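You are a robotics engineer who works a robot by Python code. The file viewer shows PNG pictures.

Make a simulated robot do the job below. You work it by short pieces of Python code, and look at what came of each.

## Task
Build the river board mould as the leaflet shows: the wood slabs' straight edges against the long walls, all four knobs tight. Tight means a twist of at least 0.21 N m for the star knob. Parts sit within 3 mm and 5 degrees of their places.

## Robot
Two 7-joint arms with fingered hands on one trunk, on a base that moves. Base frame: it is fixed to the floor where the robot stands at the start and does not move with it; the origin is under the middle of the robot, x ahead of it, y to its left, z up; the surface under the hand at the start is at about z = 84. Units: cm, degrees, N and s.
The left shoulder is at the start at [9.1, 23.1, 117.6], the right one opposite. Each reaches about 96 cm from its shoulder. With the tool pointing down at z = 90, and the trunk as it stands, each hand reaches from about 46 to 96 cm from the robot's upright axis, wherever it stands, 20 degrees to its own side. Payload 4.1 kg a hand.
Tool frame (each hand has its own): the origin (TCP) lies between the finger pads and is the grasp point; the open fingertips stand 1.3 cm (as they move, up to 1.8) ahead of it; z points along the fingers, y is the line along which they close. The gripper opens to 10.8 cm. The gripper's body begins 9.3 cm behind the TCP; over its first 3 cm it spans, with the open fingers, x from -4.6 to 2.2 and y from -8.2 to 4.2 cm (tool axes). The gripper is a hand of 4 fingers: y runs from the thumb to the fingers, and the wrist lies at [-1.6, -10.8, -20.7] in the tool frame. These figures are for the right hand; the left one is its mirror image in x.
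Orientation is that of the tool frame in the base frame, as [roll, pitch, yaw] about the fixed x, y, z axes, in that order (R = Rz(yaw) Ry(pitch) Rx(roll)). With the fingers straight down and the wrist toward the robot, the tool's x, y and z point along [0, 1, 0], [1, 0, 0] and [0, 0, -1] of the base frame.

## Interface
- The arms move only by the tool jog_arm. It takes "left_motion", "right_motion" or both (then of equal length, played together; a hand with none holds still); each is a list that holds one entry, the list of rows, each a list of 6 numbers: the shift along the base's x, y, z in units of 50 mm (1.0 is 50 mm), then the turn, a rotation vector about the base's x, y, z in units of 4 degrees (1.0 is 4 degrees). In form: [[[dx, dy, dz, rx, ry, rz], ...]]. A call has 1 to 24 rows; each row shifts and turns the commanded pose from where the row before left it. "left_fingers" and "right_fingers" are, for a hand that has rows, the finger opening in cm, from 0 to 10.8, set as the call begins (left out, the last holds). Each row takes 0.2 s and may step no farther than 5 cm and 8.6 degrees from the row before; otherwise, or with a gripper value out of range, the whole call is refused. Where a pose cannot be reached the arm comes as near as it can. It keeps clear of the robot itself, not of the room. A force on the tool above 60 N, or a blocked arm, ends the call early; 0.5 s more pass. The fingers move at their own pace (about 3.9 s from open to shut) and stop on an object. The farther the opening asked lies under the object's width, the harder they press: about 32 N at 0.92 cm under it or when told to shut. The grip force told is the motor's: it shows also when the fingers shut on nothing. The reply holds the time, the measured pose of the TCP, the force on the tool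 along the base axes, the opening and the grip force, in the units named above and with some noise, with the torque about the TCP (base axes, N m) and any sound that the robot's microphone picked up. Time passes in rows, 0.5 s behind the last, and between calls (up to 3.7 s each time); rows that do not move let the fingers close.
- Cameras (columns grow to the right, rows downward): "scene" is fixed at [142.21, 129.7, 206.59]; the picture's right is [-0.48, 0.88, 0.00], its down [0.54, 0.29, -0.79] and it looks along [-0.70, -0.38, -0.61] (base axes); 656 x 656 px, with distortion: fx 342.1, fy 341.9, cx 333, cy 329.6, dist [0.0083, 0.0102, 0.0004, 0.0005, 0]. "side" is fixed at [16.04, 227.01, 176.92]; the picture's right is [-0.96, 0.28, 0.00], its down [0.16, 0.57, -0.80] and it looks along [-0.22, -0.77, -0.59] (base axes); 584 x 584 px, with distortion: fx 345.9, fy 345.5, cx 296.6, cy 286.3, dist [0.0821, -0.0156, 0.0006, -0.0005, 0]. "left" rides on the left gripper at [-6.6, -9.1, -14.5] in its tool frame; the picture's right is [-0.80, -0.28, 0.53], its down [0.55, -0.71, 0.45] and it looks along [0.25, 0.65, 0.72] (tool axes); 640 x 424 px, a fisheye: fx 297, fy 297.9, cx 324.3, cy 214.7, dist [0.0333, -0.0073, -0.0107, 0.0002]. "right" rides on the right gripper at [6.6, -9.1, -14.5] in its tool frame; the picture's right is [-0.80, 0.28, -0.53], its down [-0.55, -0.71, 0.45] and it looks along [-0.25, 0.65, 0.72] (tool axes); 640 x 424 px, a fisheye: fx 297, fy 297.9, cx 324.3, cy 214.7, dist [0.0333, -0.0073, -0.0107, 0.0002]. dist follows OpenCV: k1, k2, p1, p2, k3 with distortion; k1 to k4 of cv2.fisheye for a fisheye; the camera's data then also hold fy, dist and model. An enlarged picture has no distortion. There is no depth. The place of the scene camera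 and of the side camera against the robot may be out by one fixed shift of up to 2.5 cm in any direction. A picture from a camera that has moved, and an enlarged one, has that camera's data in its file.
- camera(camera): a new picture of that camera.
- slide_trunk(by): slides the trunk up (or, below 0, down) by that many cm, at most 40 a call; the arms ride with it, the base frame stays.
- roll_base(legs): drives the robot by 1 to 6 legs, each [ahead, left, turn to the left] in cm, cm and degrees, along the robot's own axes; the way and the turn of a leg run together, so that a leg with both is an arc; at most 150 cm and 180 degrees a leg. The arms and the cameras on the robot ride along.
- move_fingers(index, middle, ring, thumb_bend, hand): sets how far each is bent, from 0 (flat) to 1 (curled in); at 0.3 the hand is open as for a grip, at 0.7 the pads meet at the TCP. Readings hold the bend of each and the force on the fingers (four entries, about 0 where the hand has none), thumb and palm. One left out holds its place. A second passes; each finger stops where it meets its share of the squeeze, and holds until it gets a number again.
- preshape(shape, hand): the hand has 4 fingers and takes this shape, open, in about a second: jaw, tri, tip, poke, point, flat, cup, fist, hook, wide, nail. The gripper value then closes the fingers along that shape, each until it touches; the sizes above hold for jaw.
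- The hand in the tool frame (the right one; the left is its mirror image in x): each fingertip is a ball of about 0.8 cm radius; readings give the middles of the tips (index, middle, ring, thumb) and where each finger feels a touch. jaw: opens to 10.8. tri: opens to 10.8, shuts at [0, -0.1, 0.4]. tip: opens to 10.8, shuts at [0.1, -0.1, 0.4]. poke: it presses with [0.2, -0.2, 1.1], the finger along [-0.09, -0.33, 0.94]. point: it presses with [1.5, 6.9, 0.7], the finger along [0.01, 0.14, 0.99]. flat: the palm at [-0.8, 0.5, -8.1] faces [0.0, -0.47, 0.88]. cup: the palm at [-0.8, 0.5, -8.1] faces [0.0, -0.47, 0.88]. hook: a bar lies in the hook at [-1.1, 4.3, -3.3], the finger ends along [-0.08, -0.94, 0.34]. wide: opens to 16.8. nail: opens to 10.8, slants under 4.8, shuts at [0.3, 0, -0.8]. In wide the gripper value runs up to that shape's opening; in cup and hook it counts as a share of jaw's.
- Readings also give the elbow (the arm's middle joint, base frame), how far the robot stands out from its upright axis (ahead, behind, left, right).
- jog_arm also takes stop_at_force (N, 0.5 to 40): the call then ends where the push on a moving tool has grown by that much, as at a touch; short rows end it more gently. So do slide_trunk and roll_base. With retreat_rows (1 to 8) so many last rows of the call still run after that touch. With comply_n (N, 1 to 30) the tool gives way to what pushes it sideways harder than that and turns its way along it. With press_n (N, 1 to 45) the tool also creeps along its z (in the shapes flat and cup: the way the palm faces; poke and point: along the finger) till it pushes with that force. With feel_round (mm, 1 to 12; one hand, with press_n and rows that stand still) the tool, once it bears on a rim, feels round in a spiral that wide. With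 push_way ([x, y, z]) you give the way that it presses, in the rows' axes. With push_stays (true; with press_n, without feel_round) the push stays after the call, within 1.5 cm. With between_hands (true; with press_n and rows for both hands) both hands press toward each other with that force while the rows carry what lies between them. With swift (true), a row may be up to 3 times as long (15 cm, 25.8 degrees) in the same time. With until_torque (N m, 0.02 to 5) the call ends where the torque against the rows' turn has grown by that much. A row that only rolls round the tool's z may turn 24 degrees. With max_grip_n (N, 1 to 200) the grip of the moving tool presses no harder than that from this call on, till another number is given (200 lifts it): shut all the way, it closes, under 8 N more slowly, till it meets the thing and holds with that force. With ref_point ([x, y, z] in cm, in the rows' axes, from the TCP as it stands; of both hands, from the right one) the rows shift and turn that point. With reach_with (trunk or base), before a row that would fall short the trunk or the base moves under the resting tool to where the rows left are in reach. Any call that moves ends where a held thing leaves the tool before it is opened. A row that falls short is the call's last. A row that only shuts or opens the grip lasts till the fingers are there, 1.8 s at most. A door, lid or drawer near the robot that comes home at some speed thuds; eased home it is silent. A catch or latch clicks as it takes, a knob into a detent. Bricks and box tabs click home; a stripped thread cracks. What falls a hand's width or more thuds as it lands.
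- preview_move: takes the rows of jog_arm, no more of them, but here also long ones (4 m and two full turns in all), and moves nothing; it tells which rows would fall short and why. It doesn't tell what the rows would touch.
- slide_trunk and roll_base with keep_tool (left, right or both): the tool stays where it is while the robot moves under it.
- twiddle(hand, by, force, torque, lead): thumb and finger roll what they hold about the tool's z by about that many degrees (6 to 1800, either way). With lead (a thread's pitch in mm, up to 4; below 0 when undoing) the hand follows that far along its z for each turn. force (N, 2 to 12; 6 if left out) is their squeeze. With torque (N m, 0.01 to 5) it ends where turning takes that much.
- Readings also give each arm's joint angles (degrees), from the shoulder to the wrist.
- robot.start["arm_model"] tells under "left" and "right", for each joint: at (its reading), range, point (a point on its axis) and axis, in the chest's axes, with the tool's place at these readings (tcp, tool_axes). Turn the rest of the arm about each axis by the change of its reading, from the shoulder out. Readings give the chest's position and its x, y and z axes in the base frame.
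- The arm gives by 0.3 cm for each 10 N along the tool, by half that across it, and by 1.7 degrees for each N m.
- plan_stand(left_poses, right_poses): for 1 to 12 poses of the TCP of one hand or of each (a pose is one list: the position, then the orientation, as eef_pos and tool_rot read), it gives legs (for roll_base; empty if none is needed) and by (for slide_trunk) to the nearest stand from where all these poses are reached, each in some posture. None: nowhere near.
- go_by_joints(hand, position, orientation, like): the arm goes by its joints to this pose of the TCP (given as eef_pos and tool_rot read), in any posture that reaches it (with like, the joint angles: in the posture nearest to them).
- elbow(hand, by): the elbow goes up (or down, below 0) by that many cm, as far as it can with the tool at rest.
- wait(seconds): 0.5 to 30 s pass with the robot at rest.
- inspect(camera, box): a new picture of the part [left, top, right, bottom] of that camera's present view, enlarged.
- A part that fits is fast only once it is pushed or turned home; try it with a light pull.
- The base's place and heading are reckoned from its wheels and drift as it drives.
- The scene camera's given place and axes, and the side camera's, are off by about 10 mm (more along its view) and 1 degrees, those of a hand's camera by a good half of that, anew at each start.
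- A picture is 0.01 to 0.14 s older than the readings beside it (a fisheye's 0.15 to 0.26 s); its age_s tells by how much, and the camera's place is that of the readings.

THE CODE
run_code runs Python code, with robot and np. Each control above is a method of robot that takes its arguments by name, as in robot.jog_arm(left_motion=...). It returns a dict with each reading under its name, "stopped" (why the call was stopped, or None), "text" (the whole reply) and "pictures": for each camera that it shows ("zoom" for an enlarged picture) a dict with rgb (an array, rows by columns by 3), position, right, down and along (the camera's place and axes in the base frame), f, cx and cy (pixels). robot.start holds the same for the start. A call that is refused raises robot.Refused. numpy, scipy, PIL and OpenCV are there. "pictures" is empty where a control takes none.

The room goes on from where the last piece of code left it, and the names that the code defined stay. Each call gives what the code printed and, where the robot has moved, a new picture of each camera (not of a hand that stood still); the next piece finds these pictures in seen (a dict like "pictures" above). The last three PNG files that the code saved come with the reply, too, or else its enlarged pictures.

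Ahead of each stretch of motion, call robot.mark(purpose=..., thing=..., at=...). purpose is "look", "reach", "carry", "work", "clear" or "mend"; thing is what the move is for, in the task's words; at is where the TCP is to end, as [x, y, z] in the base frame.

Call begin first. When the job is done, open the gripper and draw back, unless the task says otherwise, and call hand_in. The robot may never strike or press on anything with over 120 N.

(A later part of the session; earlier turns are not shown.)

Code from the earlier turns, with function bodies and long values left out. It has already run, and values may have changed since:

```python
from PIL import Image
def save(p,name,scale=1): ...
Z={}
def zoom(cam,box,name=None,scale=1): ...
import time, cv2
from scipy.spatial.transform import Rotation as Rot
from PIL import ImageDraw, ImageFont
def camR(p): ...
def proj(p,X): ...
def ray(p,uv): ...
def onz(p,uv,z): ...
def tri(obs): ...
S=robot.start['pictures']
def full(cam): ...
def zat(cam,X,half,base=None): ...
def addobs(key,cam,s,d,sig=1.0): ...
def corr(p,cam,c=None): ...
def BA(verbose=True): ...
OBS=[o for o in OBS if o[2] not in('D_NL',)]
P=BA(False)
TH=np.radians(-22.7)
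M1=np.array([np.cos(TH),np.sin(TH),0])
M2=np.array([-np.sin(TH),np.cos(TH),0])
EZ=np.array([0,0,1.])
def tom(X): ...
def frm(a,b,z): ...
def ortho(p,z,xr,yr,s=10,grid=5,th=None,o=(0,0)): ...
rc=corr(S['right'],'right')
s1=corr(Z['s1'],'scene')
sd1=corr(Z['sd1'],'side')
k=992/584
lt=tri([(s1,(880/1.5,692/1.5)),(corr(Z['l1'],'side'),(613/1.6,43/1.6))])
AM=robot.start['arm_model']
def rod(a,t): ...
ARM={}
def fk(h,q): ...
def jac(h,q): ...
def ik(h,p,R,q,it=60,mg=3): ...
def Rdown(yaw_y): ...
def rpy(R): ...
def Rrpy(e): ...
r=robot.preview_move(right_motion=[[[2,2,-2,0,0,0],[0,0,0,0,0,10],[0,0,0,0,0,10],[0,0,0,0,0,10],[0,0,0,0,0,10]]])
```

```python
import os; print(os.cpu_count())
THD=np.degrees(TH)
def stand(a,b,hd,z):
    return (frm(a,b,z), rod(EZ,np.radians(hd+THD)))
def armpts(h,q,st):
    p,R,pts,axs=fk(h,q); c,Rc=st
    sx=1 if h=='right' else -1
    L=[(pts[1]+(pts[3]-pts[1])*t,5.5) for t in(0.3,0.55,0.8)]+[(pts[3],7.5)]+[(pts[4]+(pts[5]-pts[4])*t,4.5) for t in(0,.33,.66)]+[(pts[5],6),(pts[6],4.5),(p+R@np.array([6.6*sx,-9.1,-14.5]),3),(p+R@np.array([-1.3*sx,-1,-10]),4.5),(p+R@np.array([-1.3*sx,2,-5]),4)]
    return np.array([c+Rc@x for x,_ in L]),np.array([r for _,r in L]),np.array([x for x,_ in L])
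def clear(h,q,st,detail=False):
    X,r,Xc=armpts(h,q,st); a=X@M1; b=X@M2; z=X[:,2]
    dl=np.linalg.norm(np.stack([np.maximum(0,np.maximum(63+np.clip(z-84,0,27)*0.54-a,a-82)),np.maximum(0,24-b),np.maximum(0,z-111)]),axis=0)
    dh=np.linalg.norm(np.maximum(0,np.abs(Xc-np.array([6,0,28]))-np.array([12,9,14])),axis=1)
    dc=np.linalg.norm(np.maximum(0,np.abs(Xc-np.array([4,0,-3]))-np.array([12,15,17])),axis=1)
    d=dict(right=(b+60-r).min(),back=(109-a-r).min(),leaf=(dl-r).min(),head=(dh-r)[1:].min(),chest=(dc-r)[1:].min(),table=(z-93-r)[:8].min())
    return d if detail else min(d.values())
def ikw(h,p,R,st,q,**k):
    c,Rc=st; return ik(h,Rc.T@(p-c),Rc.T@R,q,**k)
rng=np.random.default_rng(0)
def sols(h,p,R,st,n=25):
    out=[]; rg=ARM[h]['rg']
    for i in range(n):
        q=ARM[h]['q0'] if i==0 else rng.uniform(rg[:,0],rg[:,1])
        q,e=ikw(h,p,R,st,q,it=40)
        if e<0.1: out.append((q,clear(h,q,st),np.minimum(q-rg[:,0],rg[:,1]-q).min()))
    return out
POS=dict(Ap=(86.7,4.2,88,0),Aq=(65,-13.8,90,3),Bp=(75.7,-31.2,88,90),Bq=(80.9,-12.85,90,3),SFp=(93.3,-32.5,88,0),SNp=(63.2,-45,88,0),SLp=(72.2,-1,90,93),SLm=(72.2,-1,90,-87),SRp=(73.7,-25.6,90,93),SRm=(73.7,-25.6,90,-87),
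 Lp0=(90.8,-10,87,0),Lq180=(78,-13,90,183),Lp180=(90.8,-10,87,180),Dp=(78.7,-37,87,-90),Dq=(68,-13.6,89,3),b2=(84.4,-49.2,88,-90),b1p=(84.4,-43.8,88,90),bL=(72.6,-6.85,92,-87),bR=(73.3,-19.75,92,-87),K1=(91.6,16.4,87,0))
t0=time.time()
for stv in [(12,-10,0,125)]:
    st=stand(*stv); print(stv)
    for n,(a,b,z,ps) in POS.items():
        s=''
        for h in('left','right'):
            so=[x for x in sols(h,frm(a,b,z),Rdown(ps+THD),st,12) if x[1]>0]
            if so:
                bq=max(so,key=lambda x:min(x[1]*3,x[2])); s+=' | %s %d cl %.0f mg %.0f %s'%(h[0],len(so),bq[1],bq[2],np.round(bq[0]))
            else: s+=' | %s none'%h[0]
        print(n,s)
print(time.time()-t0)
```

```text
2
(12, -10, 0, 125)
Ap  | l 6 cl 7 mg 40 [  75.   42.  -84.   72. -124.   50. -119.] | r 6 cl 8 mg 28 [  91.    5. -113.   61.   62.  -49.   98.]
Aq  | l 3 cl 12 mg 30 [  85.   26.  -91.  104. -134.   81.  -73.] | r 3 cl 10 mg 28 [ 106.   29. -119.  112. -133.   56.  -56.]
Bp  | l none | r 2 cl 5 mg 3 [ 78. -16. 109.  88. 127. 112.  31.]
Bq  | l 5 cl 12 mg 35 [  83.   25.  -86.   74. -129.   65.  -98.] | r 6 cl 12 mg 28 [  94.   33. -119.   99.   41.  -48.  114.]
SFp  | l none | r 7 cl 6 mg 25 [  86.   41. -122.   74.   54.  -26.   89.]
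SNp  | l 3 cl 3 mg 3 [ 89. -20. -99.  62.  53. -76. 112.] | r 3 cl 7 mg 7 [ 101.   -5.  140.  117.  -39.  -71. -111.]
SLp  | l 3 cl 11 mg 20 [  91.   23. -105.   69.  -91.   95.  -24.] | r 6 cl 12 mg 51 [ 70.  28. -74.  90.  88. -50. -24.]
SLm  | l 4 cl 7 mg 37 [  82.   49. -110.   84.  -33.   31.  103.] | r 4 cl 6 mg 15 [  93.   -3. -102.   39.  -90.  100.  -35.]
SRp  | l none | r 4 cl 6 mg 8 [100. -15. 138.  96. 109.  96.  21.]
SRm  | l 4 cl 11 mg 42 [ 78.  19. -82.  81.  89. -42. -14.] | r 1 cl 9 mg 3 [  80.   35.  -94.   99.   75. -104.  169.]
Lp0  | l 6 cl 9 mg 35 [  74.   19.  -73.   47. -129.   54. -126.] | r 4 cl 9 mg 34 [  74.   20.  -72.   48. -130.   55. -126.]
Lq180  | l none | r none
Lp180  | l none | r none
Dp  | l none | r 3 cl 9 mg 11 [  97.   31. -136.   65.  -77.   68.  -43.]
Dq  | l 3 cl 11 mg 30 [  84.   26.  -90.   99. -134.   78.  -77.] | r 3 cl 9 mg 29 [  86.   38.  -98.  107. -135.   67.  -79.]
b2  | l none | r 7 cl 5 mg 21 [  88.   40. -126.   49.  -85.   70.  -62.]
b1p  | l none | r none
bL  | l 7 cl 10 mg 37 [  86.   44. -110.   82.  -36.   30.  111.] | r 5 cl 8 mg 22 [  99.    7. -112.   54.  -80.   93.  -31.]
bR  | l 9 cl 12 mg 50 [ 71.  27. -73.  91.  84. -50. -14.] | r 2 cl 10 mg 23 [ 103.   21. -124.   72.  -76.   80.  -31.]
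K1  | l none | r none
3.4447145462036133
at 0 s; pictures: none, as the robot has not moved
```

```python
Z['l4']=zoom('side',[84,194,110,216])
save(Z['l4'],'b.png',1.5)
p=corr(Z['l4'],'side')
# leaflet plane
o=frm(63.39,24.11,84.6); up=frm(77.95,24.19,110.88)-o; up/=np.linalg.norm(up)
s=60; W=13*s; H=14*s
UU,VV=np.meshgrid(13-np.arange(W)/s,14-np.arange(H)/s)
X=o+UU.ravel()[:,None]*M2+VV.ravel()[:,None]*up
uv=proj(p,X).astype(np.float32)
Image.fromarray(cv2.remap(np.array(p['rgb']),uv[:,0].reshape(H,W),uv[:,1].reshape(H,W),cv2.INTER_CUBIC)).save('a.png')
h1=corr(Z['h1'],'scene'); h2=corr(Z['h2'],'side'); k=992/584
for uv in [(553,914),(640,942),(752,925),(800,872)]:
    x=onz(h2,np.array(uv)/k,3); print('base low',x,np.hypot(*x[:2]))
for uv in [(529,770),(533,822),(626,852),(748,835),(802,777),(777,727),(680,706),(592,717)]:
    x=onz(h2,np.array(uv)/k,29); print('base top',x,np.hypot(*x[:2]))
print('leg foot',tom(onz(h2,np.array((548,718))/k,0)),tom(onz(h2,np.array((528,719))/k,0)))
print('wall foot',tom(onz(h2,np.array((900,727))/k,0)),tom(onz(h2,np.array((600,705))/k,0)))
for z in (10,12,15,18): print(z,'shelf',tom(onz(h2,np.array((496,674))/k,z)),tom(onz(h2,np.array((270,985))/k,z)))
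```

```text
base low [27.16 10.83  3.  ] 29.238734778255033
base low [11.2  24.68  3.  ] 27.104615102594103
base low [-11.23  26.15   3.  ] 28.460808655726648
base low [-24.42  12.24   3.  ] 27.314722602771504
base top [26.52 -3.87 29.  ] 26.79989656428032
base top [26.95 14.46 29.  ] 30.585903187276113
base top [11.09 29.1  29.  ] 31.1381706442463
base top [-11.55  30.59  29.  ] 32.6940975356374
base top [-25.64  14.8   29.  ] 29.602360497525243
base top [-24.82  -4.96  29.  ] 25.30967167869647
base top [ -6.5 -19.5  29. ] 20.55159187277593
base top [ 12.25 -20.58  29.  ] 23.947544088613217
leg foot [ 48.44 -57.75   0.  ] [ 53.4  -56.79   0.  ]
wall foot [-41.78 -62.2    0.  ] [ 37.   -65.26   0.  ]
10 shelf [ 61.63 -61.58  10.  ] [62.8  53.09 10.  ]
12 shelf [ 60.02 -58.25  12.  ] [61.17 55.03 12.  ]
15 shelf [ 57.6  -53.27  15.  ] [58.73 57.94 15.  ]
18 shelf [ 55.17 -48.29  18.  ] [56.29 60.86 18.  ]
at 0 s; pictures: b.png, a.png
```

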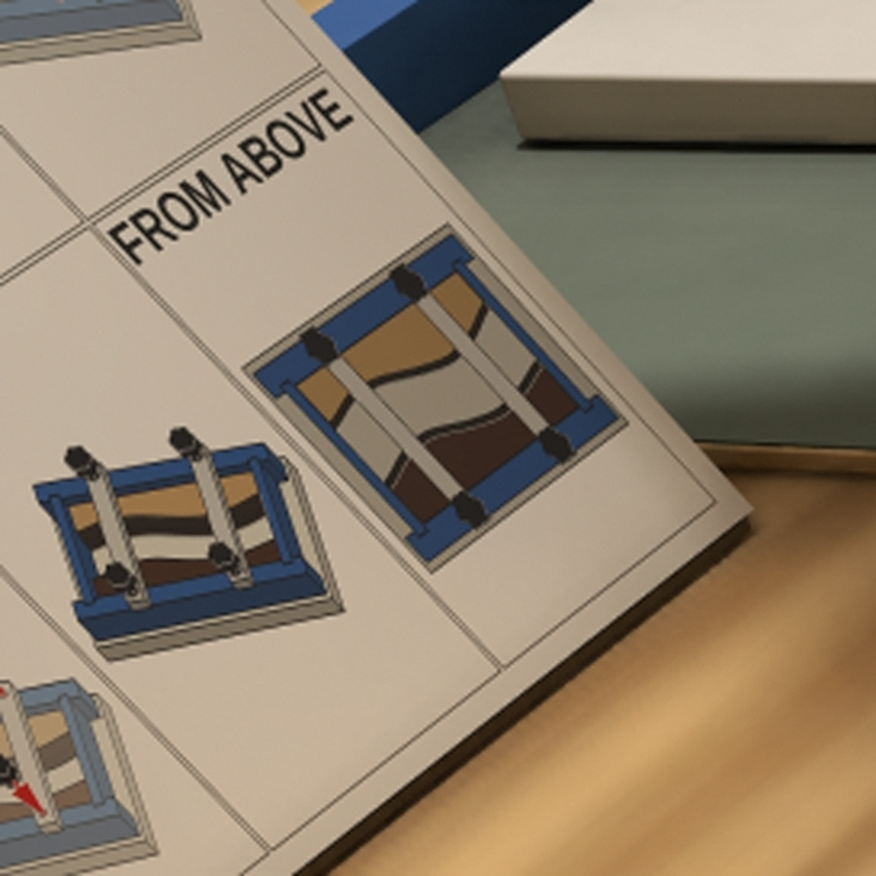

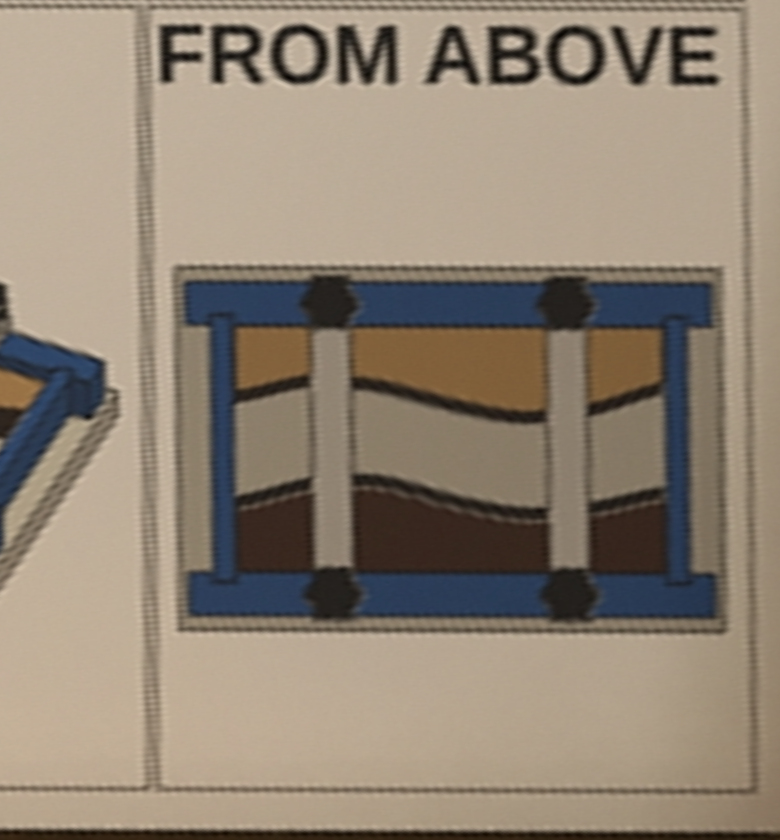

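```python
def opt_post(h,p,R,st,q,steps=40):
    # walk along the self-motion both ways, return list of (q,clear,margin)
    rg=ARM[h]['rg']; q,e=ikw(h,p,R,st,q,it=80,mg=0.5)
    if e>0.1: return []
    out=[q]
    for sg in(1,-1):
        qq=q.copy(); prev=None
        for i in range(steps):
            n=np.linalg.svd(jac(h,qq)[2])[2][-1]
            if prev is None: n=n*np.sign(n[2])*sg
            elif n@prev<0: n=-n
            prev=n; q2=qq+n*8
            if (q2<rg[:,0]).any() or (q2>rg[:,1]).any(): break
            qq,e=ikw(h,p,R,st,q2,it=10,mg=0.5)
            if e>0.1: break
            out=out+[qq] if sg>0 else [qq]+out
    return [(q,clear(h,q,st),np.minimum(q-rg[:,0],rg[:,1]-q).min()) for q in out]
POS['K1']=(91.6,16.4,87,25)
for stv in [(18,2,22.7,115),(18,2,22.7,130),(18,2,22.7,142),(20,0,0,130)]:
    st=stand(*stv); print(stv)
    for n,(a,b,z,ps) in POS.items():
        if n in('b1p',): continue
        s='';h='right'
        for seed in ([85,30,-100,90,70,-50,np.clip(80-ps,-150,160)],[85,30,-100,90,-110,50,np.clip(-100-ps*.6,-160,160)]):
            so=[x for x in opt_post(h,frm(a,b,z),Rdown(ps+THD),st,seed) if x[1]>0 and x[0][5]*seed[5]>0]
            if so:
                bq=max(so,key=lambda x:min(x[1]*5,x[2])); s+=' | %d cl %.0f mg %.0f %s'%(len(so),bq[1],bq[2],np.round(bq[0]))
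            else: s+=' | none'
        print(n,s)
```

```text
(18, 2, 22.7, 115)
Ap  | 18 cl 8 mg 25 [ 58.  59. -67. 119.  38. -88.  96.] | 22 cl 10 mg 42 [  95.   61. -105.  102. -120.   62.  -84.]
Aq  | none | none
Bp  | 30 cl 3 mg 15 [-23. 111.  -2. 106. 149. -49. -84.] | none
Bq  | 22 cl 11 mg 7 [ 105.   90. -138.  137.   28.  -54.  113.] | 26 cl 6 mg 23 [  27.   79.  -22.  121. -128.   80. -117.]
SFp  | 27 cl 5 mg 30 [  81.  100. -117.  108.   46.  -30.   80.] | 27 cl 6 mg 30 [  84.   98. -112.   87.  -95.   28. -142.]
SNp  | 18 cl 2 mg 7 [  58.  140. -120.  121.  -62.   -1.  165.] | 11 cl 5 mg 10 [  38.  137.  -91.  127. -152.    7.  -90.]
SLp  | 32 cl 3 mg 11 [ 28.  68. -25. 133.  86. -68. -11.] | none
SLm  | none | 12 cl 10 mg 26 [ 106.   49. -119.  104.  -77.   89.   -7.]
SRp  | 30 cl 4 mg 19 [-10. 113. -11. 116. 145. -45. -76.] | none
SRm  | 42 cl 7 mg 0 [  48.   90.  -61.  140.   77. -112.  172.] | 16 cl 12 mg 23 [ 100.   88. -119.  117. -100.   92.  -25.]
Lp0  | 22 cl 7 mg 26 [ 38.  71. -49. 118.  38. -77.  80.] | 23 cl 9 mg 43 [  87.   79. -103.  101. -121.   51. -100.]
Lq180  | 19 cl 12 mg 28 [  95.   73. -108.  101.  136.  -85. -129.] | none
Lp180  | 15 cl 1 mg 14 [  83.   54.  -94.   61.  130. -101. -138.] | none
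Dp  | 22 cl 4 mg 17 [ 34.  98. -57. 125.  67. -98. 155.] | 24 cl 7 mg 30 [  90.   97. -116.  103. -106.   85.  -42.]
Dq  | none | none
b2  | 27 cl 5 mg 30 [  83.  102. -117.  106.   69.  -77.  139.] | 29 cl 5 mg 25 [  91.   99. -122.   83. -103.   74.  -63.]
bL  | none | 13 cl 14 mg 26 [ 108.   59. -121.  110.  -80.   89.  -10.]
bR  | none | 14 cl 14 mg 23 [ 106.   79. -122.  117.  -93.   92.  -19.]
K1  | 19 cl 2 mg 44 [ 83.  51. -98. 100.  48. -53.  85.] | 21 cl 2 mg 15 [ 108.   40. -132.   78.  -93.   25. -111.]
(18, 2, 22.7, 130)
Ap  | 22 cl 10 mg 38 [ 48.  52. -76. 106.  23. -76. 100.] | 24 cl 10 mg 31 [  85.   49. -112.   93. -133.   54.  -70.]
Aq  | 42 cl 12 mg 1 [  72.   76. -143.  143.  -11.  -76.  143.] | 24 cl 5 mg 4 [ -11.   55.   -8.  140. -159.   85. -121.]
Bp  | 30 cl 6 mg 26 [ -8.  51.  17. 103.  87. -89. -66.] | none
Bq  | 25 cl 4 mg 21 [  4.  50. -25. 123.  14. -80.  63.] | 30 cl 9 mg 20 [  38.   78.  -59.  115. -144.   61.  -99.]
SFp  | 42 cl 8 mg 49 [  3.  56.  -8.  95.  34. -58.  39.] | 33 cl 9 mg 48 [  59.   86.  -99.   78. -113.   18. -124.]
SNp  | none | none
SLp  | 27 cl 12 mg 22 [  78.   73. -123.  122.   43.   -6.   23.] | none
SLm  | none | 15 cl 10 mg 31 [  87.   42. -116.   94.  -89.   84.   -2.]
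SRp  | 32 cl 5 mg 31 [-10.  54.  11. 113.  89. -84. -59.] | none
SRm  | 3 cl 8 mg 2 [  26.   75.  -58.  128.   53. -110.  170.] | 20 cl 12 mg 32 [  74.   77. -110.  108. -111.   83.  -17.]
Lp0  | 30 cl 8 mg 41 [ 22.  53. -40. 103.  19. -70.  71.] | 28 cl 9 mg 27 [  77.   66. -109.   92. -137.   43.  -82.]
Lq180  | 21 cl 12 mg 37 [  78.   64. -106.   93.  127.  -75. -132.] | none
Lp180  | 17 cl 1 mg 20 [  70.   41.  -94.   42.  125.  -95. -149.] | none
Dp  | 21 cl 4 mg 17 [ 14.  78. -47. 112.  48. -98. 154.] | 27 cl 9 mg 41 [  64.   84. -106.   93. -112.   73.  -33.]
Dq  | 24 cl 11 mg 5 [  73.   76. -140.  139.   -8.  -71.  142.] | 26 cl 4 mg 8 [   6.   72.  -31.  135. -156.   78. -101.]
b2  | 34 cl 5 mg 24 [ 50.  89. -99.  96.  61. -67. 148.] | 27 cl 5 mg 28 [  69.   85. -119.   73. -101.   58.  -54.]
bL  | none | 14 cl 14 mg 29 [  89.   50. -118.  101.  -92.   83.   -3.]
bR  | none | 17 cl 14 mg 30 [  81.   70. -113.  109. -105.   85.  -12.]
K1  | 25 cl 2 mg 48 [ 69.  42. -99.  86.  33. -46.  91.] | 24 cl 2 mg 42 [  78.   39. -101.   69. -122.   37. -111.]
(18, 2, 22.7, 142)
Ap  | 29 cl 10 mg 50 [ 53.  45. -97.  90.  18. -60. 116.] | 19 cl 10 mg 24 [  78.   36. -123.   78. -139.   44.  -57.]
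Aq  | 33 cl 8 mg 20 [-23.  21. -19. 124. -12. -67.  44.] | none
Bp  | none | none
Bq  | 35 cl 8 mg 38 [ -2.  29. -17. 106.   1. -67.  46.] | 25 cl 11 mg 7 [  25.   65.  -53.  102. -157.   56. -102.]
SFp  | 50 cl 10 mg 65 [  7.  54. -26.  79.  28. -39.  48.] | 26 cl 10 mg 45 [  41.   73.  -84.   63. -119.   14. -125.]
SNp  | 18 cl 7 mg 32 [-33.  18.  29. 112.  35. -55.  -5.] | 1 cl 0 mg 2 [ -45.   54.   11.   95. -124.   23. -170.]
SLp  | 35 cl 12 mg 36 [  57.   64. -110.  108.   40.   -6.   17.] | none
SLm  | none | 18 cl 10 mg 33 [  72.   35. -112.   80.  -99.   82.   -4.]
SRp  | none | none
SRm  | 9 cl 10 mg 9 [  17.   61.  -57.  112.   37. -105.  163.] | 24 cl 12 mg 38 [  61.   65. -109.   94. -116.   75.  -14.]
Lp0  | 42 cl 9 mg 48 [ 49.  58. -99.  87.  13. -44. 116.] | 26 cl 9 mg 17 [  61.   56. -102.   78. -147.   39.  -79.]
Lq180  | 23 cl 12 mg 37 [  58.   55.  -90.   80.  113.  -78. -134.] | none
Lp180  | none | none
Dp  | 42 cl 5 mg 27 [ 13.   4.  34.  80. -40. -87.  82.] | 24 cl 9 mg 45 [  45.   71.  -91.   78. -119.   70.  -33.]
Dq  | 33 cl 5 mg 24 [-20.  10.  -9. 120. -10. -66.  30.] | none
b2  | 45 cl 5 mg 34 [  9.  62. -36.  75.  34. -81. 129.] | 25 cl 5 mg 25 [  57.   70. -122.   56.  -94.   47.  -53.]
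bL  | none | 17 cl 14 mg 33 [  74.   43. -114.   88. -101.   81.   -4.]
bR  | 3 cl 13 mg 3 [  22.   57.  -59.  115.   41. -112.  168.] | 21 cl 14 mg 35 [  65.   61. -107.   96. -113.   80.  -11.]
K1  | 30 cl 2 mg 42 [ 37.  19. -49.  63.  13. -50.  50.] | 22 cl 2 mg 39 [  68.   29. -102.   50. -125.   28. -113.]
(20, 0, 0, 130)
Ap  | 22 cl 10 mg 46 [ 72.  23. -97.  89.  33. -66. 103.] | 21 cl 10 mg 40 [  89.   18. -107.   72. -124.   51.  -85.]
Aq  | 19 cl 3 mg 8 [ 22.  42. -63. 136.   2. -92.  74.] | 27 cl 12 mg 12 [  83.   47. -109.  130. -152.   73.  -62.]
Bp  | 13 cl 4 mg 24 [ 22.  41. -13.  97.  81. -91. -63.] | none
Bq  | 22 cl 6 mg 32 [ 37.  39. -59. 112.  17. -79.  69.] | 27 cl 12 mg 26 [  92.   42. -115.  101. -138.   47.  -75.]
SFp  | 48 cl 7 mg 55 [ 34.  41. -38.  85.  31. -60.  39.] | 23 cl 7 mg 38 [  77.   55. -109.   67. -106.   23. -130.]
SNp  | 3 cl 2 mg 17 [-17.  43.   1. 127.  30. -67.  21.] | none
SLp  | 21 cl 7 mg 34 [ 42.  34. -53. 110.  70. -67. -25.] | none
SLm  | none | 15 cl 8 mg 29 [  97.    9. -118.   74.  -80.   83.  -15.]
SRp  | 16 cl 4 mg 28 [ 23.  44. -20. 106.  83. -87. -55.] | none
SRm  | 3 cl 7 mg 3 [  60.   49.  -85.  116.   58. -111.  169.] | 16 cl 12 mg 32 [  87.   44. -114.   94. -103.   83.  -21.]
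Lp0  | 23 cl 9 mg 45 [  71.   38. -102.   90.   31.  -53.   99.] | 23 cl 9 mg 38 [  85.   33. -109.   74. -125.   40.  -94.]
Lq180  | 17 cl 12 mg 31 [  87.   28. -108.   72.  133.  -82. -137.] | none
Lp180  | none | none
Dp  | 17 cl 3 mg 16 [ 56.  56. -84. 103.  53. -99. 155.] | 21 cl 9 mg 36 [  80.   52. -111.   82. -108.   78.  -36.]
Dq  | 20 cl 5 mg 13 [ 27.  44. -65. 131.   6. -87.  77.] | 27 cl 11 mg 13 [  83.   47. -109.  124. -151.   68.  -65.]
b2  | 45 cl 5 mg 25 [  77.   59. -117.   87.   67.  -71.  147.] | 22 cl 5 mg 31 [  79.   56. -116.   63. -102.   67.  -56.]
bL  | none | 15 cl 10 mg 30 [  96.   19. -116.   83.  -86.   85.  -14.]
bR  | none | 15 cl 13 mg 30 [  93.   36. -117.   94.  -96.   83.  -17.]
K1  | 26 cl 2 mg 29 [  77.    6. -100.   60.   47.  -41.   73.] | 24 cl 2 mg 27 [  80.    4.  -93.   37. -108.   36. -141.]
at 0 s; pictures: none, as the robot has not moved
```

```python
def simpath(h,q,poses,st):
    rg=ARM[h]['rg']; cl=99;mg=999;em=0; Q=[]
    for p,R in poses:
        q,e=ikw(h,p,R,st,q,it=15,mg=0); Q.append(q)
        cl=min(cl,clear(h,q,st)); mg=min(mg,np.minimum(q-rg[:,0],rg[:,1]-q).min()); em=max(em,e)
        if e>0.5: break
    return q,cl,mg,em,(np.abs(np.diff(Q,axis=0)).max() if len(Q)>1 else 0)
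def carry(A,B,zt=99):
    A=np.array(A,float);B=np.array(B,float); A2=A.copy();A2[2]=zt;B2=B.copy();B2[2]=zt
    n=int(max(np.linalg.norm(A[:2]-B[:2])/4,abs(A[3]-B[3])/10))+1
    W=list(np.linspace(A,A2,3))+list(np.linspace(A2,B2,n+1))[1:]+list(np.linspace(B2,B,3))[1:]
    return [(frm(*w[:3]),Rdown(w[3]+THD)) for w in W]
def seeds(h,ps):
    return ([85,30,-100,90,70,-50,np.clip(80-ps*(1 if h=='right' else -1),-150,160)],[85,30,-100,90,-110,50,np.clip(-100-ps*.6*(1 if h=='right' else -1),-160,160)])
def bestcarry(h,A,B,st,poses=None):
    poses=poses or carry(A,B); out=[]
    for seed in seeds(h,A[3]):
        for q,c,m in opt_post(h,*poses[0],st,seed)[::2]:
            if c<0: continue
            q2,cl,mg,em,dq=simpath(h,q,poses,st)
            if em<0.2 and cl>0: out.append((min(cl*5,mg)-max(0,dq-20),cl,mg,dq,q,q2))
    out.sort(key=lambda x:-x[0]); return out
POS.update(K1=(91.6,16.4,87,10),K2=(91.2,7.8,87,0),kFL=(80.5,-6.4,94,0),kNL=(64.6,-7.3,94,0),K3=(89.5,-26.5,87,0),K4=(63.2,-35.3,87,0),kFR=(81.2,-19.3,94,0),kNR=(65.4,-20.2,94,0))
JOBS=[('left','Ap','Aq'),('right','Bp','Bq'),('right','SFp','SLp'),('right','SNp','SRp'),('right','SFp','SRp'),('right','SNp','SLp'),('right','SFp','SLm'),('right','SNp','SRm'),('right','Lp0','Lq180'),('right','Dp','Dq'),('right','b2','bR'),('right','b2','bL'),('left','K1','kNL'),('right','K4','kNR')]
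t0=time.time()
for stv in [(14,2,10,130),(15,0,5,134)]:
    st=stand(*stv); print(stv)
    for h,a,b in JOBS:
        o=bestcarry(h,POS[a],POS[b],st)
        print(h,a,b,len(o),('cl %.0f mg %.0f dq %.0f %s %s'%(o[0][1],o[0][2],o[0][3],np.round(o[0][4]),np.round(o[0][5]))) if o else '')
print(time.time()-t0)
```

```text
(14, 2, 10, 130)
left Ap Aq 18 cl 6 mg 21 dq 7 [ 74.  13. -96.  69.  40. -54.  86.] [ 78.  -2. -99.  93.  36. -84. 116.]
right Bp Bq 5 cl 1 mg 25 dq 15 [ 21.  59. -20.  89.  96. -77. -68.] [ 25.  40. -37. 109.  17. -78.  56.]
right SFp SLp 22 cl 7 mg 30 dq 6 [ 29.  46. -26.  77.  34. -58.  32.] [ 35.  42. -42. 107.  74. -69. -31.]
right SNp SRp 0 
right SFp SRp 27 cl 4 mg 27 dq 8 [ 28.  39. -15.  76.  30. -62.  24.] [ 18.  53. -13.  99.  89. -84. -60.]
right SNp SLp 1 cl 1 mg 9 dq 6 [-22.  41.  13. 121.  35. -66.  17.] [ 32.  37. -35. 107.  71. -75. -33.]
right SFp SLm 11 cl 8 mg 20 dq 32 [  71.   63. -110.   59.  -83.   17. -152.] [  89.   26. -113.   75.  -89.   87.  -17.]
right SNp SRm 1 cl 1 mg 0 dq 32 [-22.  41.  13. 121.  35. -66.  17.] [  52.   60.  -77.  113.   56. -107.  163.]
right Lp0 Lq180 16 cl 9 mg 11 dq 21 [ 57.  48. -83.  87.  31. -54.  86.] [  68.   42.  -78.   70.  111.  -99. -133.]
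right Dp Dq 25 cl 5 mg 14 dq 7 [  56.   65.  -77.   78. -123.   89.  -49.] [  59.   67.  -84.  122. -150.   67.  -86.]
right b2 bR 24 cl 5 mg 24 dq 7 [  71.   64. -111.   54. -100.   65.  -65.] [  85.   52. -110.   92. -102.   86.  -23.]
right b2 bL 12 cl 5 mg 22 dq 6 [  76.   62. -123.   54.  -92.   60.  -64.] [  92.   34. -117.   83.  -88.   84.  -18.]
left K1 kNL 8 cl 1 mg 12 dq 8 [  91.   12. -135.   63.   60.  -28.  109.] [ 111.    2. -123.  109.   47.  -58.  143.]
right K4 kNR 1 cl 1 mg 3 dq 8 [ -18.   41.   17.  116. -141.   67. -169.] [   2.   41.    1.  130. -153.   91. -147.]
(15, 0, 5, 134)
left Ap Aq 19 cl 7 mg 26 dq 7 [  75.   20. -108.   75.   37.  -48.  100.] [  80.    3. -109.   98.   36.  -80.  128.]
right Bp Bq 2 cl 2 mg 26 dq 14 [ 25.  49. -23.  85.  89. -78. -69.] [ 24.  26. -37. 100.   9. -77.  48.]
right SFp SLp 22 cl 8 mg 35 dq 7 [ 34.  37. -31.  71.  30. -54.  32.] [ 39.  34. -49. 100.  71. -66. -34.]
right SNp SRp 1 cl 1 mg 14 dq 7 [-14.  30.   9. 118.  28. -69.   8.] [ 22.  42. -17.  95.  80. -86. -62.]
right SFp SRp 23 cl 6 mg 19 dq 8 [ 32.  25. -10.  69.  19. -61.  16.] [ 21.  39. -13.  95.  77. -90. -63.]
right SNp SLp 2 cl 1 mg 12 dq 7 [-14.  30.   9. 118.  28. -69.   8.] [ 31.  24. -35.  99.  63. -79. -39.]
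right SFp SLm 17 cl 8 mg 20 dq 32 [  69.   53. -107.   53.  -88.   18. -149.] [  84.   15. -109.   65.  -93.   90.  -20.]
right SNp SRm 0 
right Lp0 Lq180 16 cl 9 mg 13 dq 23 [ 57.  37. -84.  78.  29. -52.  84.] [  69.   29.  -81.   59.  109.  -98. -137.]
right Dp Dq 23 cl 7 mg 10 dq 7 [  68.   53.  -99.   70. -114.   79.  -43.] [  76.   51. -107.  116. -154.   63.  -69.]
right b2 bR 22 cl 5 mg 24 dq 7 [  74.   52. -121.   48.  -93.   61.  -63.] [  89.   38. -120.   84.  -96.   78.  -22.]
right b2 bL 11 cl 5 mg 24 dq 7 [  74.   52. -121.   48.  -93.   61.  -63.] [  89.   22. -116.   74.  -89.   84.  -19.]
left K1 kNL 9 cl 1 mg 7 dq 12 [  87.   17. -136.   45.  -88.   23. -107.] [ 117.   -5. -127.   94. -118.   45.  -41.]
right K4 kNR 1 cl 1 mg 2 dq 9 [ -13.   37.    8.  114. -147.   65. -170.] [   4.   32.   -7.  127. -161.   89. -152.]
10.046157836914062
at 0 s; pictures: none, as the robot has not moved
```

```python
POS['K4']=(63.2,-35.3,87,-25); POS['kNR']=(65.4,-20.2,94,-15)
J2=[('left','Ap','Aq'),('right','Ap','Aq'),('right','Bp','Bq'),('right','SFp','SRp'),('right','SNp','SLp'),('right','Lp0','Lq180'),('right','Dp','Dq'),('right','b2','bR'),('right','K4','kNR')]
print([j[0][0]+j[1] for j in J2])
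t0=time.time()
for stv in [(14,8,10,125),(14,8,10,138),(14,13,10,125),(14,13,10,136),(18,10,0,120),(18,10,0,130),(18,10,0,140),(18,15,0,132)]:
    st=stand(*stv); s=''
    for h,a,b in J2:
        o=bestcarry(h,POS[a],POS[b],st)
        s+=' | %2d %2.0f %2.0f'%((len(o),o[0][1],o[0][2]) if o else (0,0,0))
    print(stv,s)
    if time.time()-t0>50: break
```

```text
['lAp', 'rAp', 'rBp', 'rSFp', 'rSNp', 'rLp0', 'rDp', 'rb2', 'rK4']
(14, 8, 10, 125)  | 15  5 14 | 12  6 10 | 11  4 22 | 25  6 30 |  9  2 12 | 11  9  8 | 23  7 14 | 25  5 23 | 19  2 10
(14, 8, 10, 138)  | 16  3  8 | 23 10 10 | 12  7 33 | 30  7 41 | 20  5 20 | 20  9 11 | 27  9 14 | 28  5 30 | 29  3 12
(14, 13, 10, 125)  | 19  4  6 | 12  7 12 | 11  8 23 | 31  9 39 | 15  5 17 | 11  9  4 | 26  9 16 | 28  5 25 | 26  5 14
(14, 13, 10, 136)  |  7  1  0 | 25  8 10 |  8 10 31 | 41 10 45 | 31  5 23 | 20  9 12 | 26  9 13 | 29  5 23 | 30  5 14
(18, 10, 0, 120)  | 17  5 22 | 11  4  9 |  9  4 20 | 18  6 31 |  9  1 10 |  9  9  4 | 11  9 14 | 24  5 24 | 16  2 10
(18, 10, 0, 130)  | 19  4 19 | 18  6 11 |  7  6 25 | 30  7 32 | 17  5 14 | 13  9  7 | 24  6 14 | 23  5 26 | 28  2 12
(18, 10, 0, 140)  | 16  3 14 | 23 10 12 | 17  8 34 | 41  8 43 | 29  7 22 | 16  9 13 | 29  9 16 | 25  5 24 | 28  4 14
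(18, 15, 0, 132)  | 17  4 10 | 23  8 13 |  7  9 28 | 41 10 43 | 27  6 38 | 19  9 10 | 24  9 15 | 22  5 30 | 29  6 16
at 0 s; pictures: none, as the robot has not moved
```

```python
def armpts(h,q,st):
    p,R,pts,axs=fk(h,q); c,Rc=st
    sx=1 if h=='right' else -1
    w=pts[5]-sx*axs[5]*7
    L=[(pts[1]+(pts[3]-pts[1])*t,5.5) for t in(0.3,0.55,0.8)]+[(pts[3],7.5)]+[(pts[4]+(w-pts[4])*t,4.5) for t in(0,.33,.66)]+[(pts[5],6),(w,5),(pts[6],4.5),(p+R@np.array([6.6*sx,-9.6,-15.3]),3),(p+R@np.array([-1.3*sx,-1,-10]),4.5),(p+R@np.array([-1.3*sx,2,-5]),4)]
    return np.array([c+Rc@x for x,_ in L]),np.array([r for _,r in L]),np.array([x for x,_ in L])
def stof(r): 
    u,s_,vt=np.linalg.svd(np.array(r['chest axes']).T); return (np.array(r['chest position']),u@vt)
st0=stof(robot.start)
for key,cam,fn in(('h1','scene','a.png'),('h2','side','b.png')):
    p=corr(Z[key],cam); im=Image.fromarray(np.array(p['rgb'])).resize((p['rgb'].shape[1]*3//2,)*2,Image.LANCZOS); d=ImageDraw.Draw(im)
    for h in('left','right'):
        X,r,_=armpts(h,robot.start[h+'_joint angles'],st0)
        T=np.array(robot.start[h+'_eef_pos'])+np.array(robot.start[h+'_fingertips'])@Rrpy(robot.start[h+'_tool_rot']).T
        for x,rr in list(zip(X,r))+[(t,0.8) for t in T]:
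            u,v=(proj(p,x)[0]+.5)*1.5; k=1.5*p['f']*rr/((x-p['position'])@p['along']); d.ellipse([u-k,v-k,u+k,v+k],outline=(0,255,0))
    im.save(fn)
for stv in [(18,12,3,135),(17,14,3,135)]:
    st=stand(*stv); s=''
    for h,a,b in J2:
        o=bestcarry(h,POS[a],POS[b],st)
        s+=' | %2d %2.0f %2.0f'%((len(o),o[0][1],o[0][2]) if o else (0,0,0))
    print(stv,s); print(clear('right',ARM['right']['q0'],st,True))
```

```text
(18, 12, 3, 135)  | 16  3 10 | 23  7  9 |  7  5 28 | 30  8 38 | 19  4 18 | 17  9 12 | 26  7 10 | 22  5 30 | 29  3 12
{'right': np.float64(7.726286642742188), 'back': np.float64(42.109158408383216), 'leaf': np.float64(68.90137704820796), 'head': np.float64(22.083), 'chest': np.float64(16.175421316551148), 'table': np.float64(45.42699999999999)}
(17, 14, 3, 135)  | 16  3  7 | 24  8 11 |  7 10 30 | 41 10 45 | 28  5 38 | 20  9  9 | 25  9 12 | 24  5 27 | 30  5 14
{'right': np.float64(9.726286642742188), 'back': np.float64(43.109158408383216), 'leaf': np.float64(67.35868618678313), 'head': np.float64(22.083), 'chest': np.float64(16.175421316551148), 'table': np.float64(45.42699999999999)}
at 0 s; pictures: a.png, b.png
```

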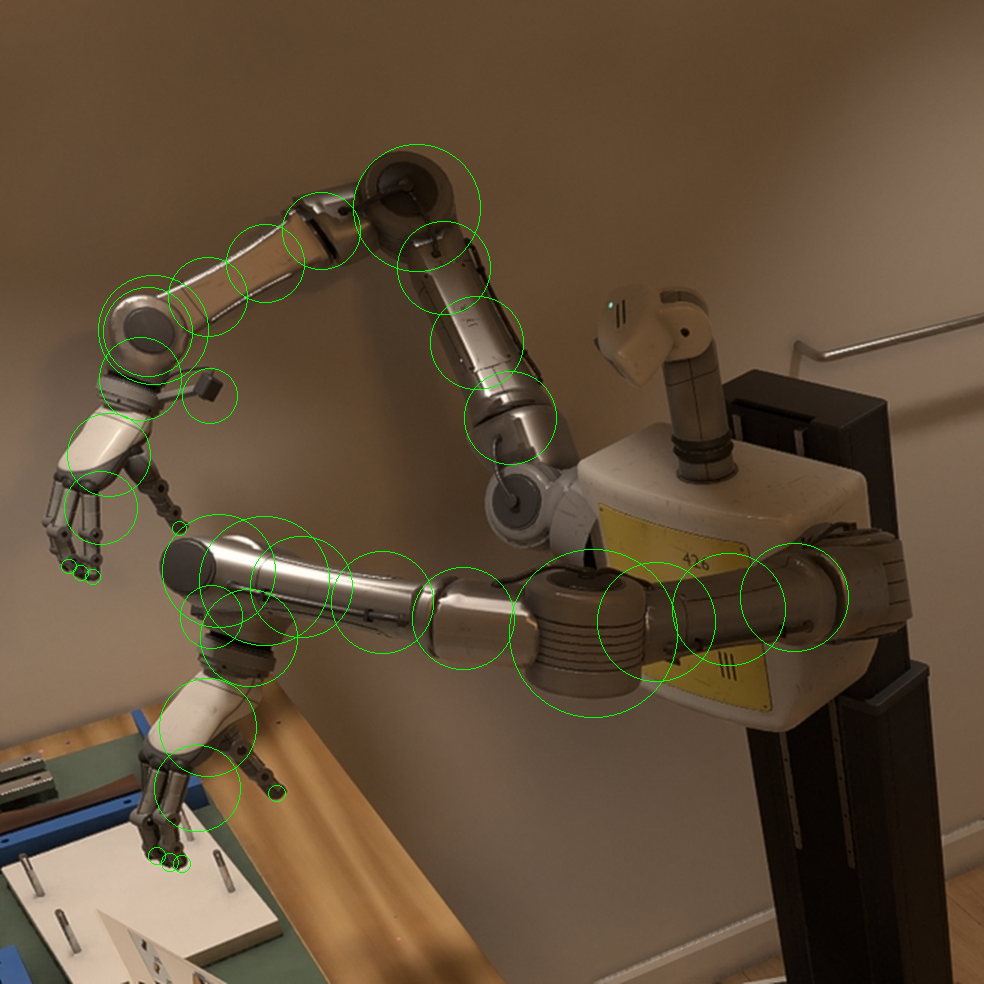

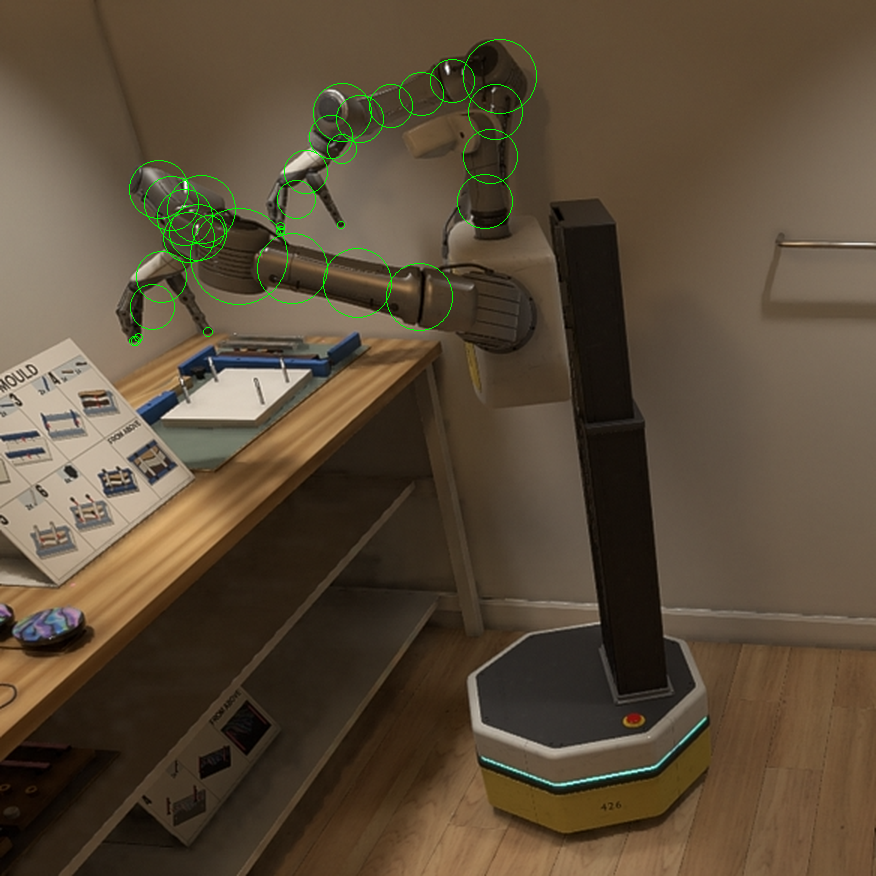

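```python
LOG=[]
def show(r,hands=('left','right')):
    global RD
    RD=r; LOG.append({k:v for k,v in r.items() if k!='pictures'})
    print('t',r.get('t'),'stopped',r['stopped'])
    known=set(robot.start.keys())
    for k in r:
        if k not in known: print('  *',k,':',r[k])
    for h in hands:
        R=Rrpy(r[h+'_tool_rot'])
        print(' ',h,'mat',tom(r[h+'_eef_pos']),'psi %.2f'%(np.degrees(np.arctan2(R[1,1],R[0,1]))-THD),'zdir',np.degrees(tom(R[:,2])[:2]),'F',tom(r[h+'_contact_force']),'T',tom(r[h+'_wrist_torque']),'open',r[h+'_opening'],'grip',r[h+'_grasp_force'],r[h+'_finger forces'])
        print('    tips',r[h+'_fingertips'],'q',r[h+'_joint angles'],{k:round(float(v),1) for k,v in clear(h,r[h+'_joint angles'],stof(r),True).items()})
robot.mark(purpose='reach',thing='first long wall',at=frm(86.7,3.6,88).round(1).tolist())
show(robot.slide_trunk(by=20))
r=robot.roll_base(legs=[[19.9,7.85,-20.8]]); show(r)
print(r['robot x, y, heading'],r['chest position'],r['chest axes'])
```

```text
t 3.0 stopped None
  left mat [ 65.32  13.55 128.87] psi 22.70 zdir [-0.22  0.02] F [-0.08 -0.58  0.1 ] T [-0.    0.01  0.02] open 10.75 grip 0.1 [0.0, 0.0, 0.1, 0.0, 0.1, 0.0]
    tips [[-0.93, 6.12, 0.42], [0.97, 6.25, 0.44], [2.85, 6.19, -0.05], [0.77, -6.1, 0.13]] q [105.9, 24.1, -73.0, 72.1, -108.9, 83.8, -108.9] {'right': 60.8, 'back': 38.7, 'leaf': 22.9, 'head': 12.4, 'chest': 9.3, 'table': 42.5}
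  right mat [ 58.5  -33.85 136.58] psi 22.70 zdir [-0.22  0.02] F [ 0.1 -0.5 -0.4] T [-0.02  0.    0.01] open 10.8 grip 0.1 [0.1, 0.0, 0.0, 0.1, 0.1, 0.2]
    tips [[0.95, 6.14, 0.33], [-1.01, 6.22, 0.36], [-2.78, 6.25, -0.03], [-0.7, -6.08, 0.17]] q [32.7, 147.1, -54.8, 110.6, -25.3, 38.3, 148.3] {'right': 7.6, 'back': 44.6, 'leaf': 64.1, 'head': 22.1, 'chest': 16.2, 'table': 45.2}
t 5.4 stopped None
  left mat [ 83.39   1.47 128.88] psi 2.00 zdir [-0.21  0.19] F [-0.22  0.02  0.3 ] T [-0.01  0.02 -0.04] open 10.75 grip 0.1 [0.0, 0.0, 0.1, 0.0, 0.1, 0.0]
    tips [[-0.93, 6.12, 0.42], [0.97, 6.25, 0.44], [2.85, 6.19, -0.05], [0.77, -6.1, 0.13]] q [106.0, 24.1, -73.0, 72.2, -108.9, 83.9, -108.8] {'right': 51.8, 'back': 20.0, 'leaf': 27.3, 'head': 12.4, 'chest': 9.3, 'table': 42.6}
  right mat [ 60.21 -40.47 136.52] psi 2.00 zdir [-0.2   0.09] F [-0.48  0.12  0.6 ] T [-0.05 -0.04  0.03] open 10.8 grip 0.2 [0.0, 0.1, 0.0, 0.0, 0.0, 0.1]
    tips [[0.95, 6.14, 0.33], [-1.01, 6.22, 0.36], [-2.78, 6.25, -0.03], [-0.7, -6.08, 0.17]] q [32.9, 147.1, -54.9, 110.7, -25.2, 38.3, 148.2] {'right': 6.9, 'back': 43.1, 'leaf': 69.9, 'head': 22.1, 'chest': 16.2, 'table': 45.3}
[20.35, 4.42, -20.6] [21.08, 3.86, 134.97] [[0.9355, -0.3534, -0.0039], [0.3534, 0.9355, 0.0021], [0.0029, -0.0034, 1.0]]
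at 5 s; pictures: scene, right, left, side
```

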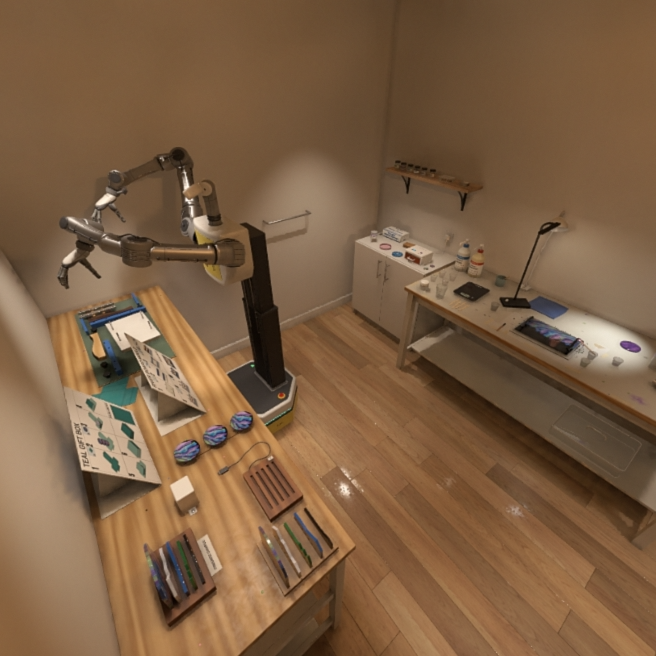

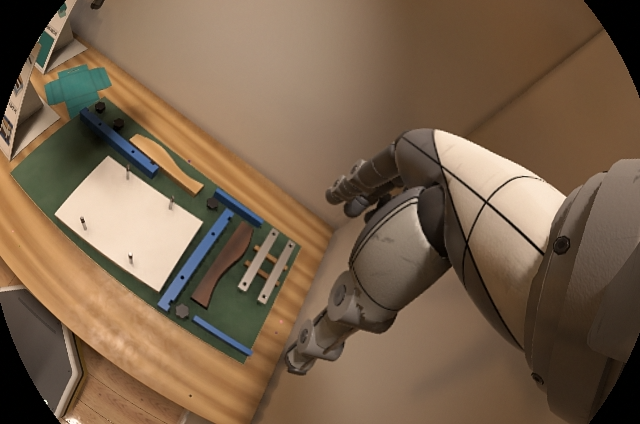

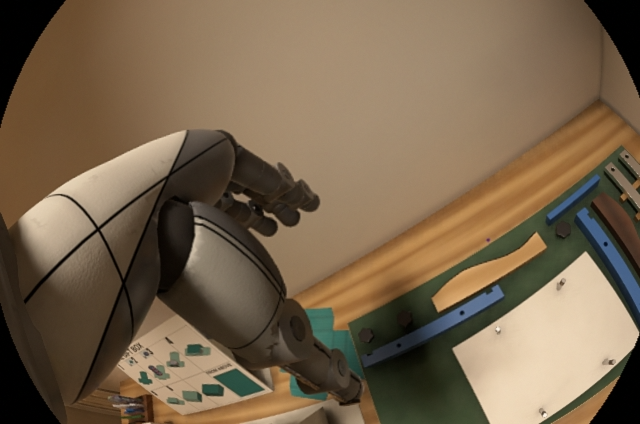

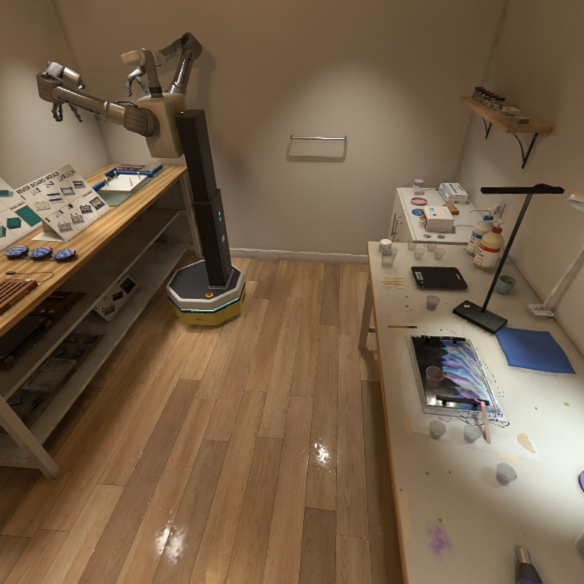

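```python
def ov(key,cam,pts,name,s=1.5,segs=None):
    p=corr(Z[key],cam) if isinstance(key,str) else key
    im=Image.fromarray(np.array(p['rgb'])); im=im.resize((int(im.width*s),int(im.height*s)),Image.LANCZOS); d=ImageDraw.Draw(im)
    for n,x in pts.items():
        u,v=(proj(p,x)[0]+.5)*s-.5
        if 0<u<im.width and 0<v<im.height: d.ellipse([u-1,v-1,u+1,v+1],fill=(255,0,0))
    im.save(name)
Z['r2']=zoom('right',[50,140,210,300],'a.png',1.5)
Z['r3']=zoom('right',[150,180,310,365],'b.png',1.5)
Z['lf4']=zoom('left',[345,225,555,424],'c.png',1.5)
for k in('r2','r3','lf4'): print(Z[k]['f'],Z[k]['position'])
```

```text
683.5 [ 33.61 -51.14 151.09]
849.1 [ 33.61 -51.14 151.09]
546.1 [ 66.62 -33.86 143.29]
at 5 s; pictures: a.png, b.png, c.png
```

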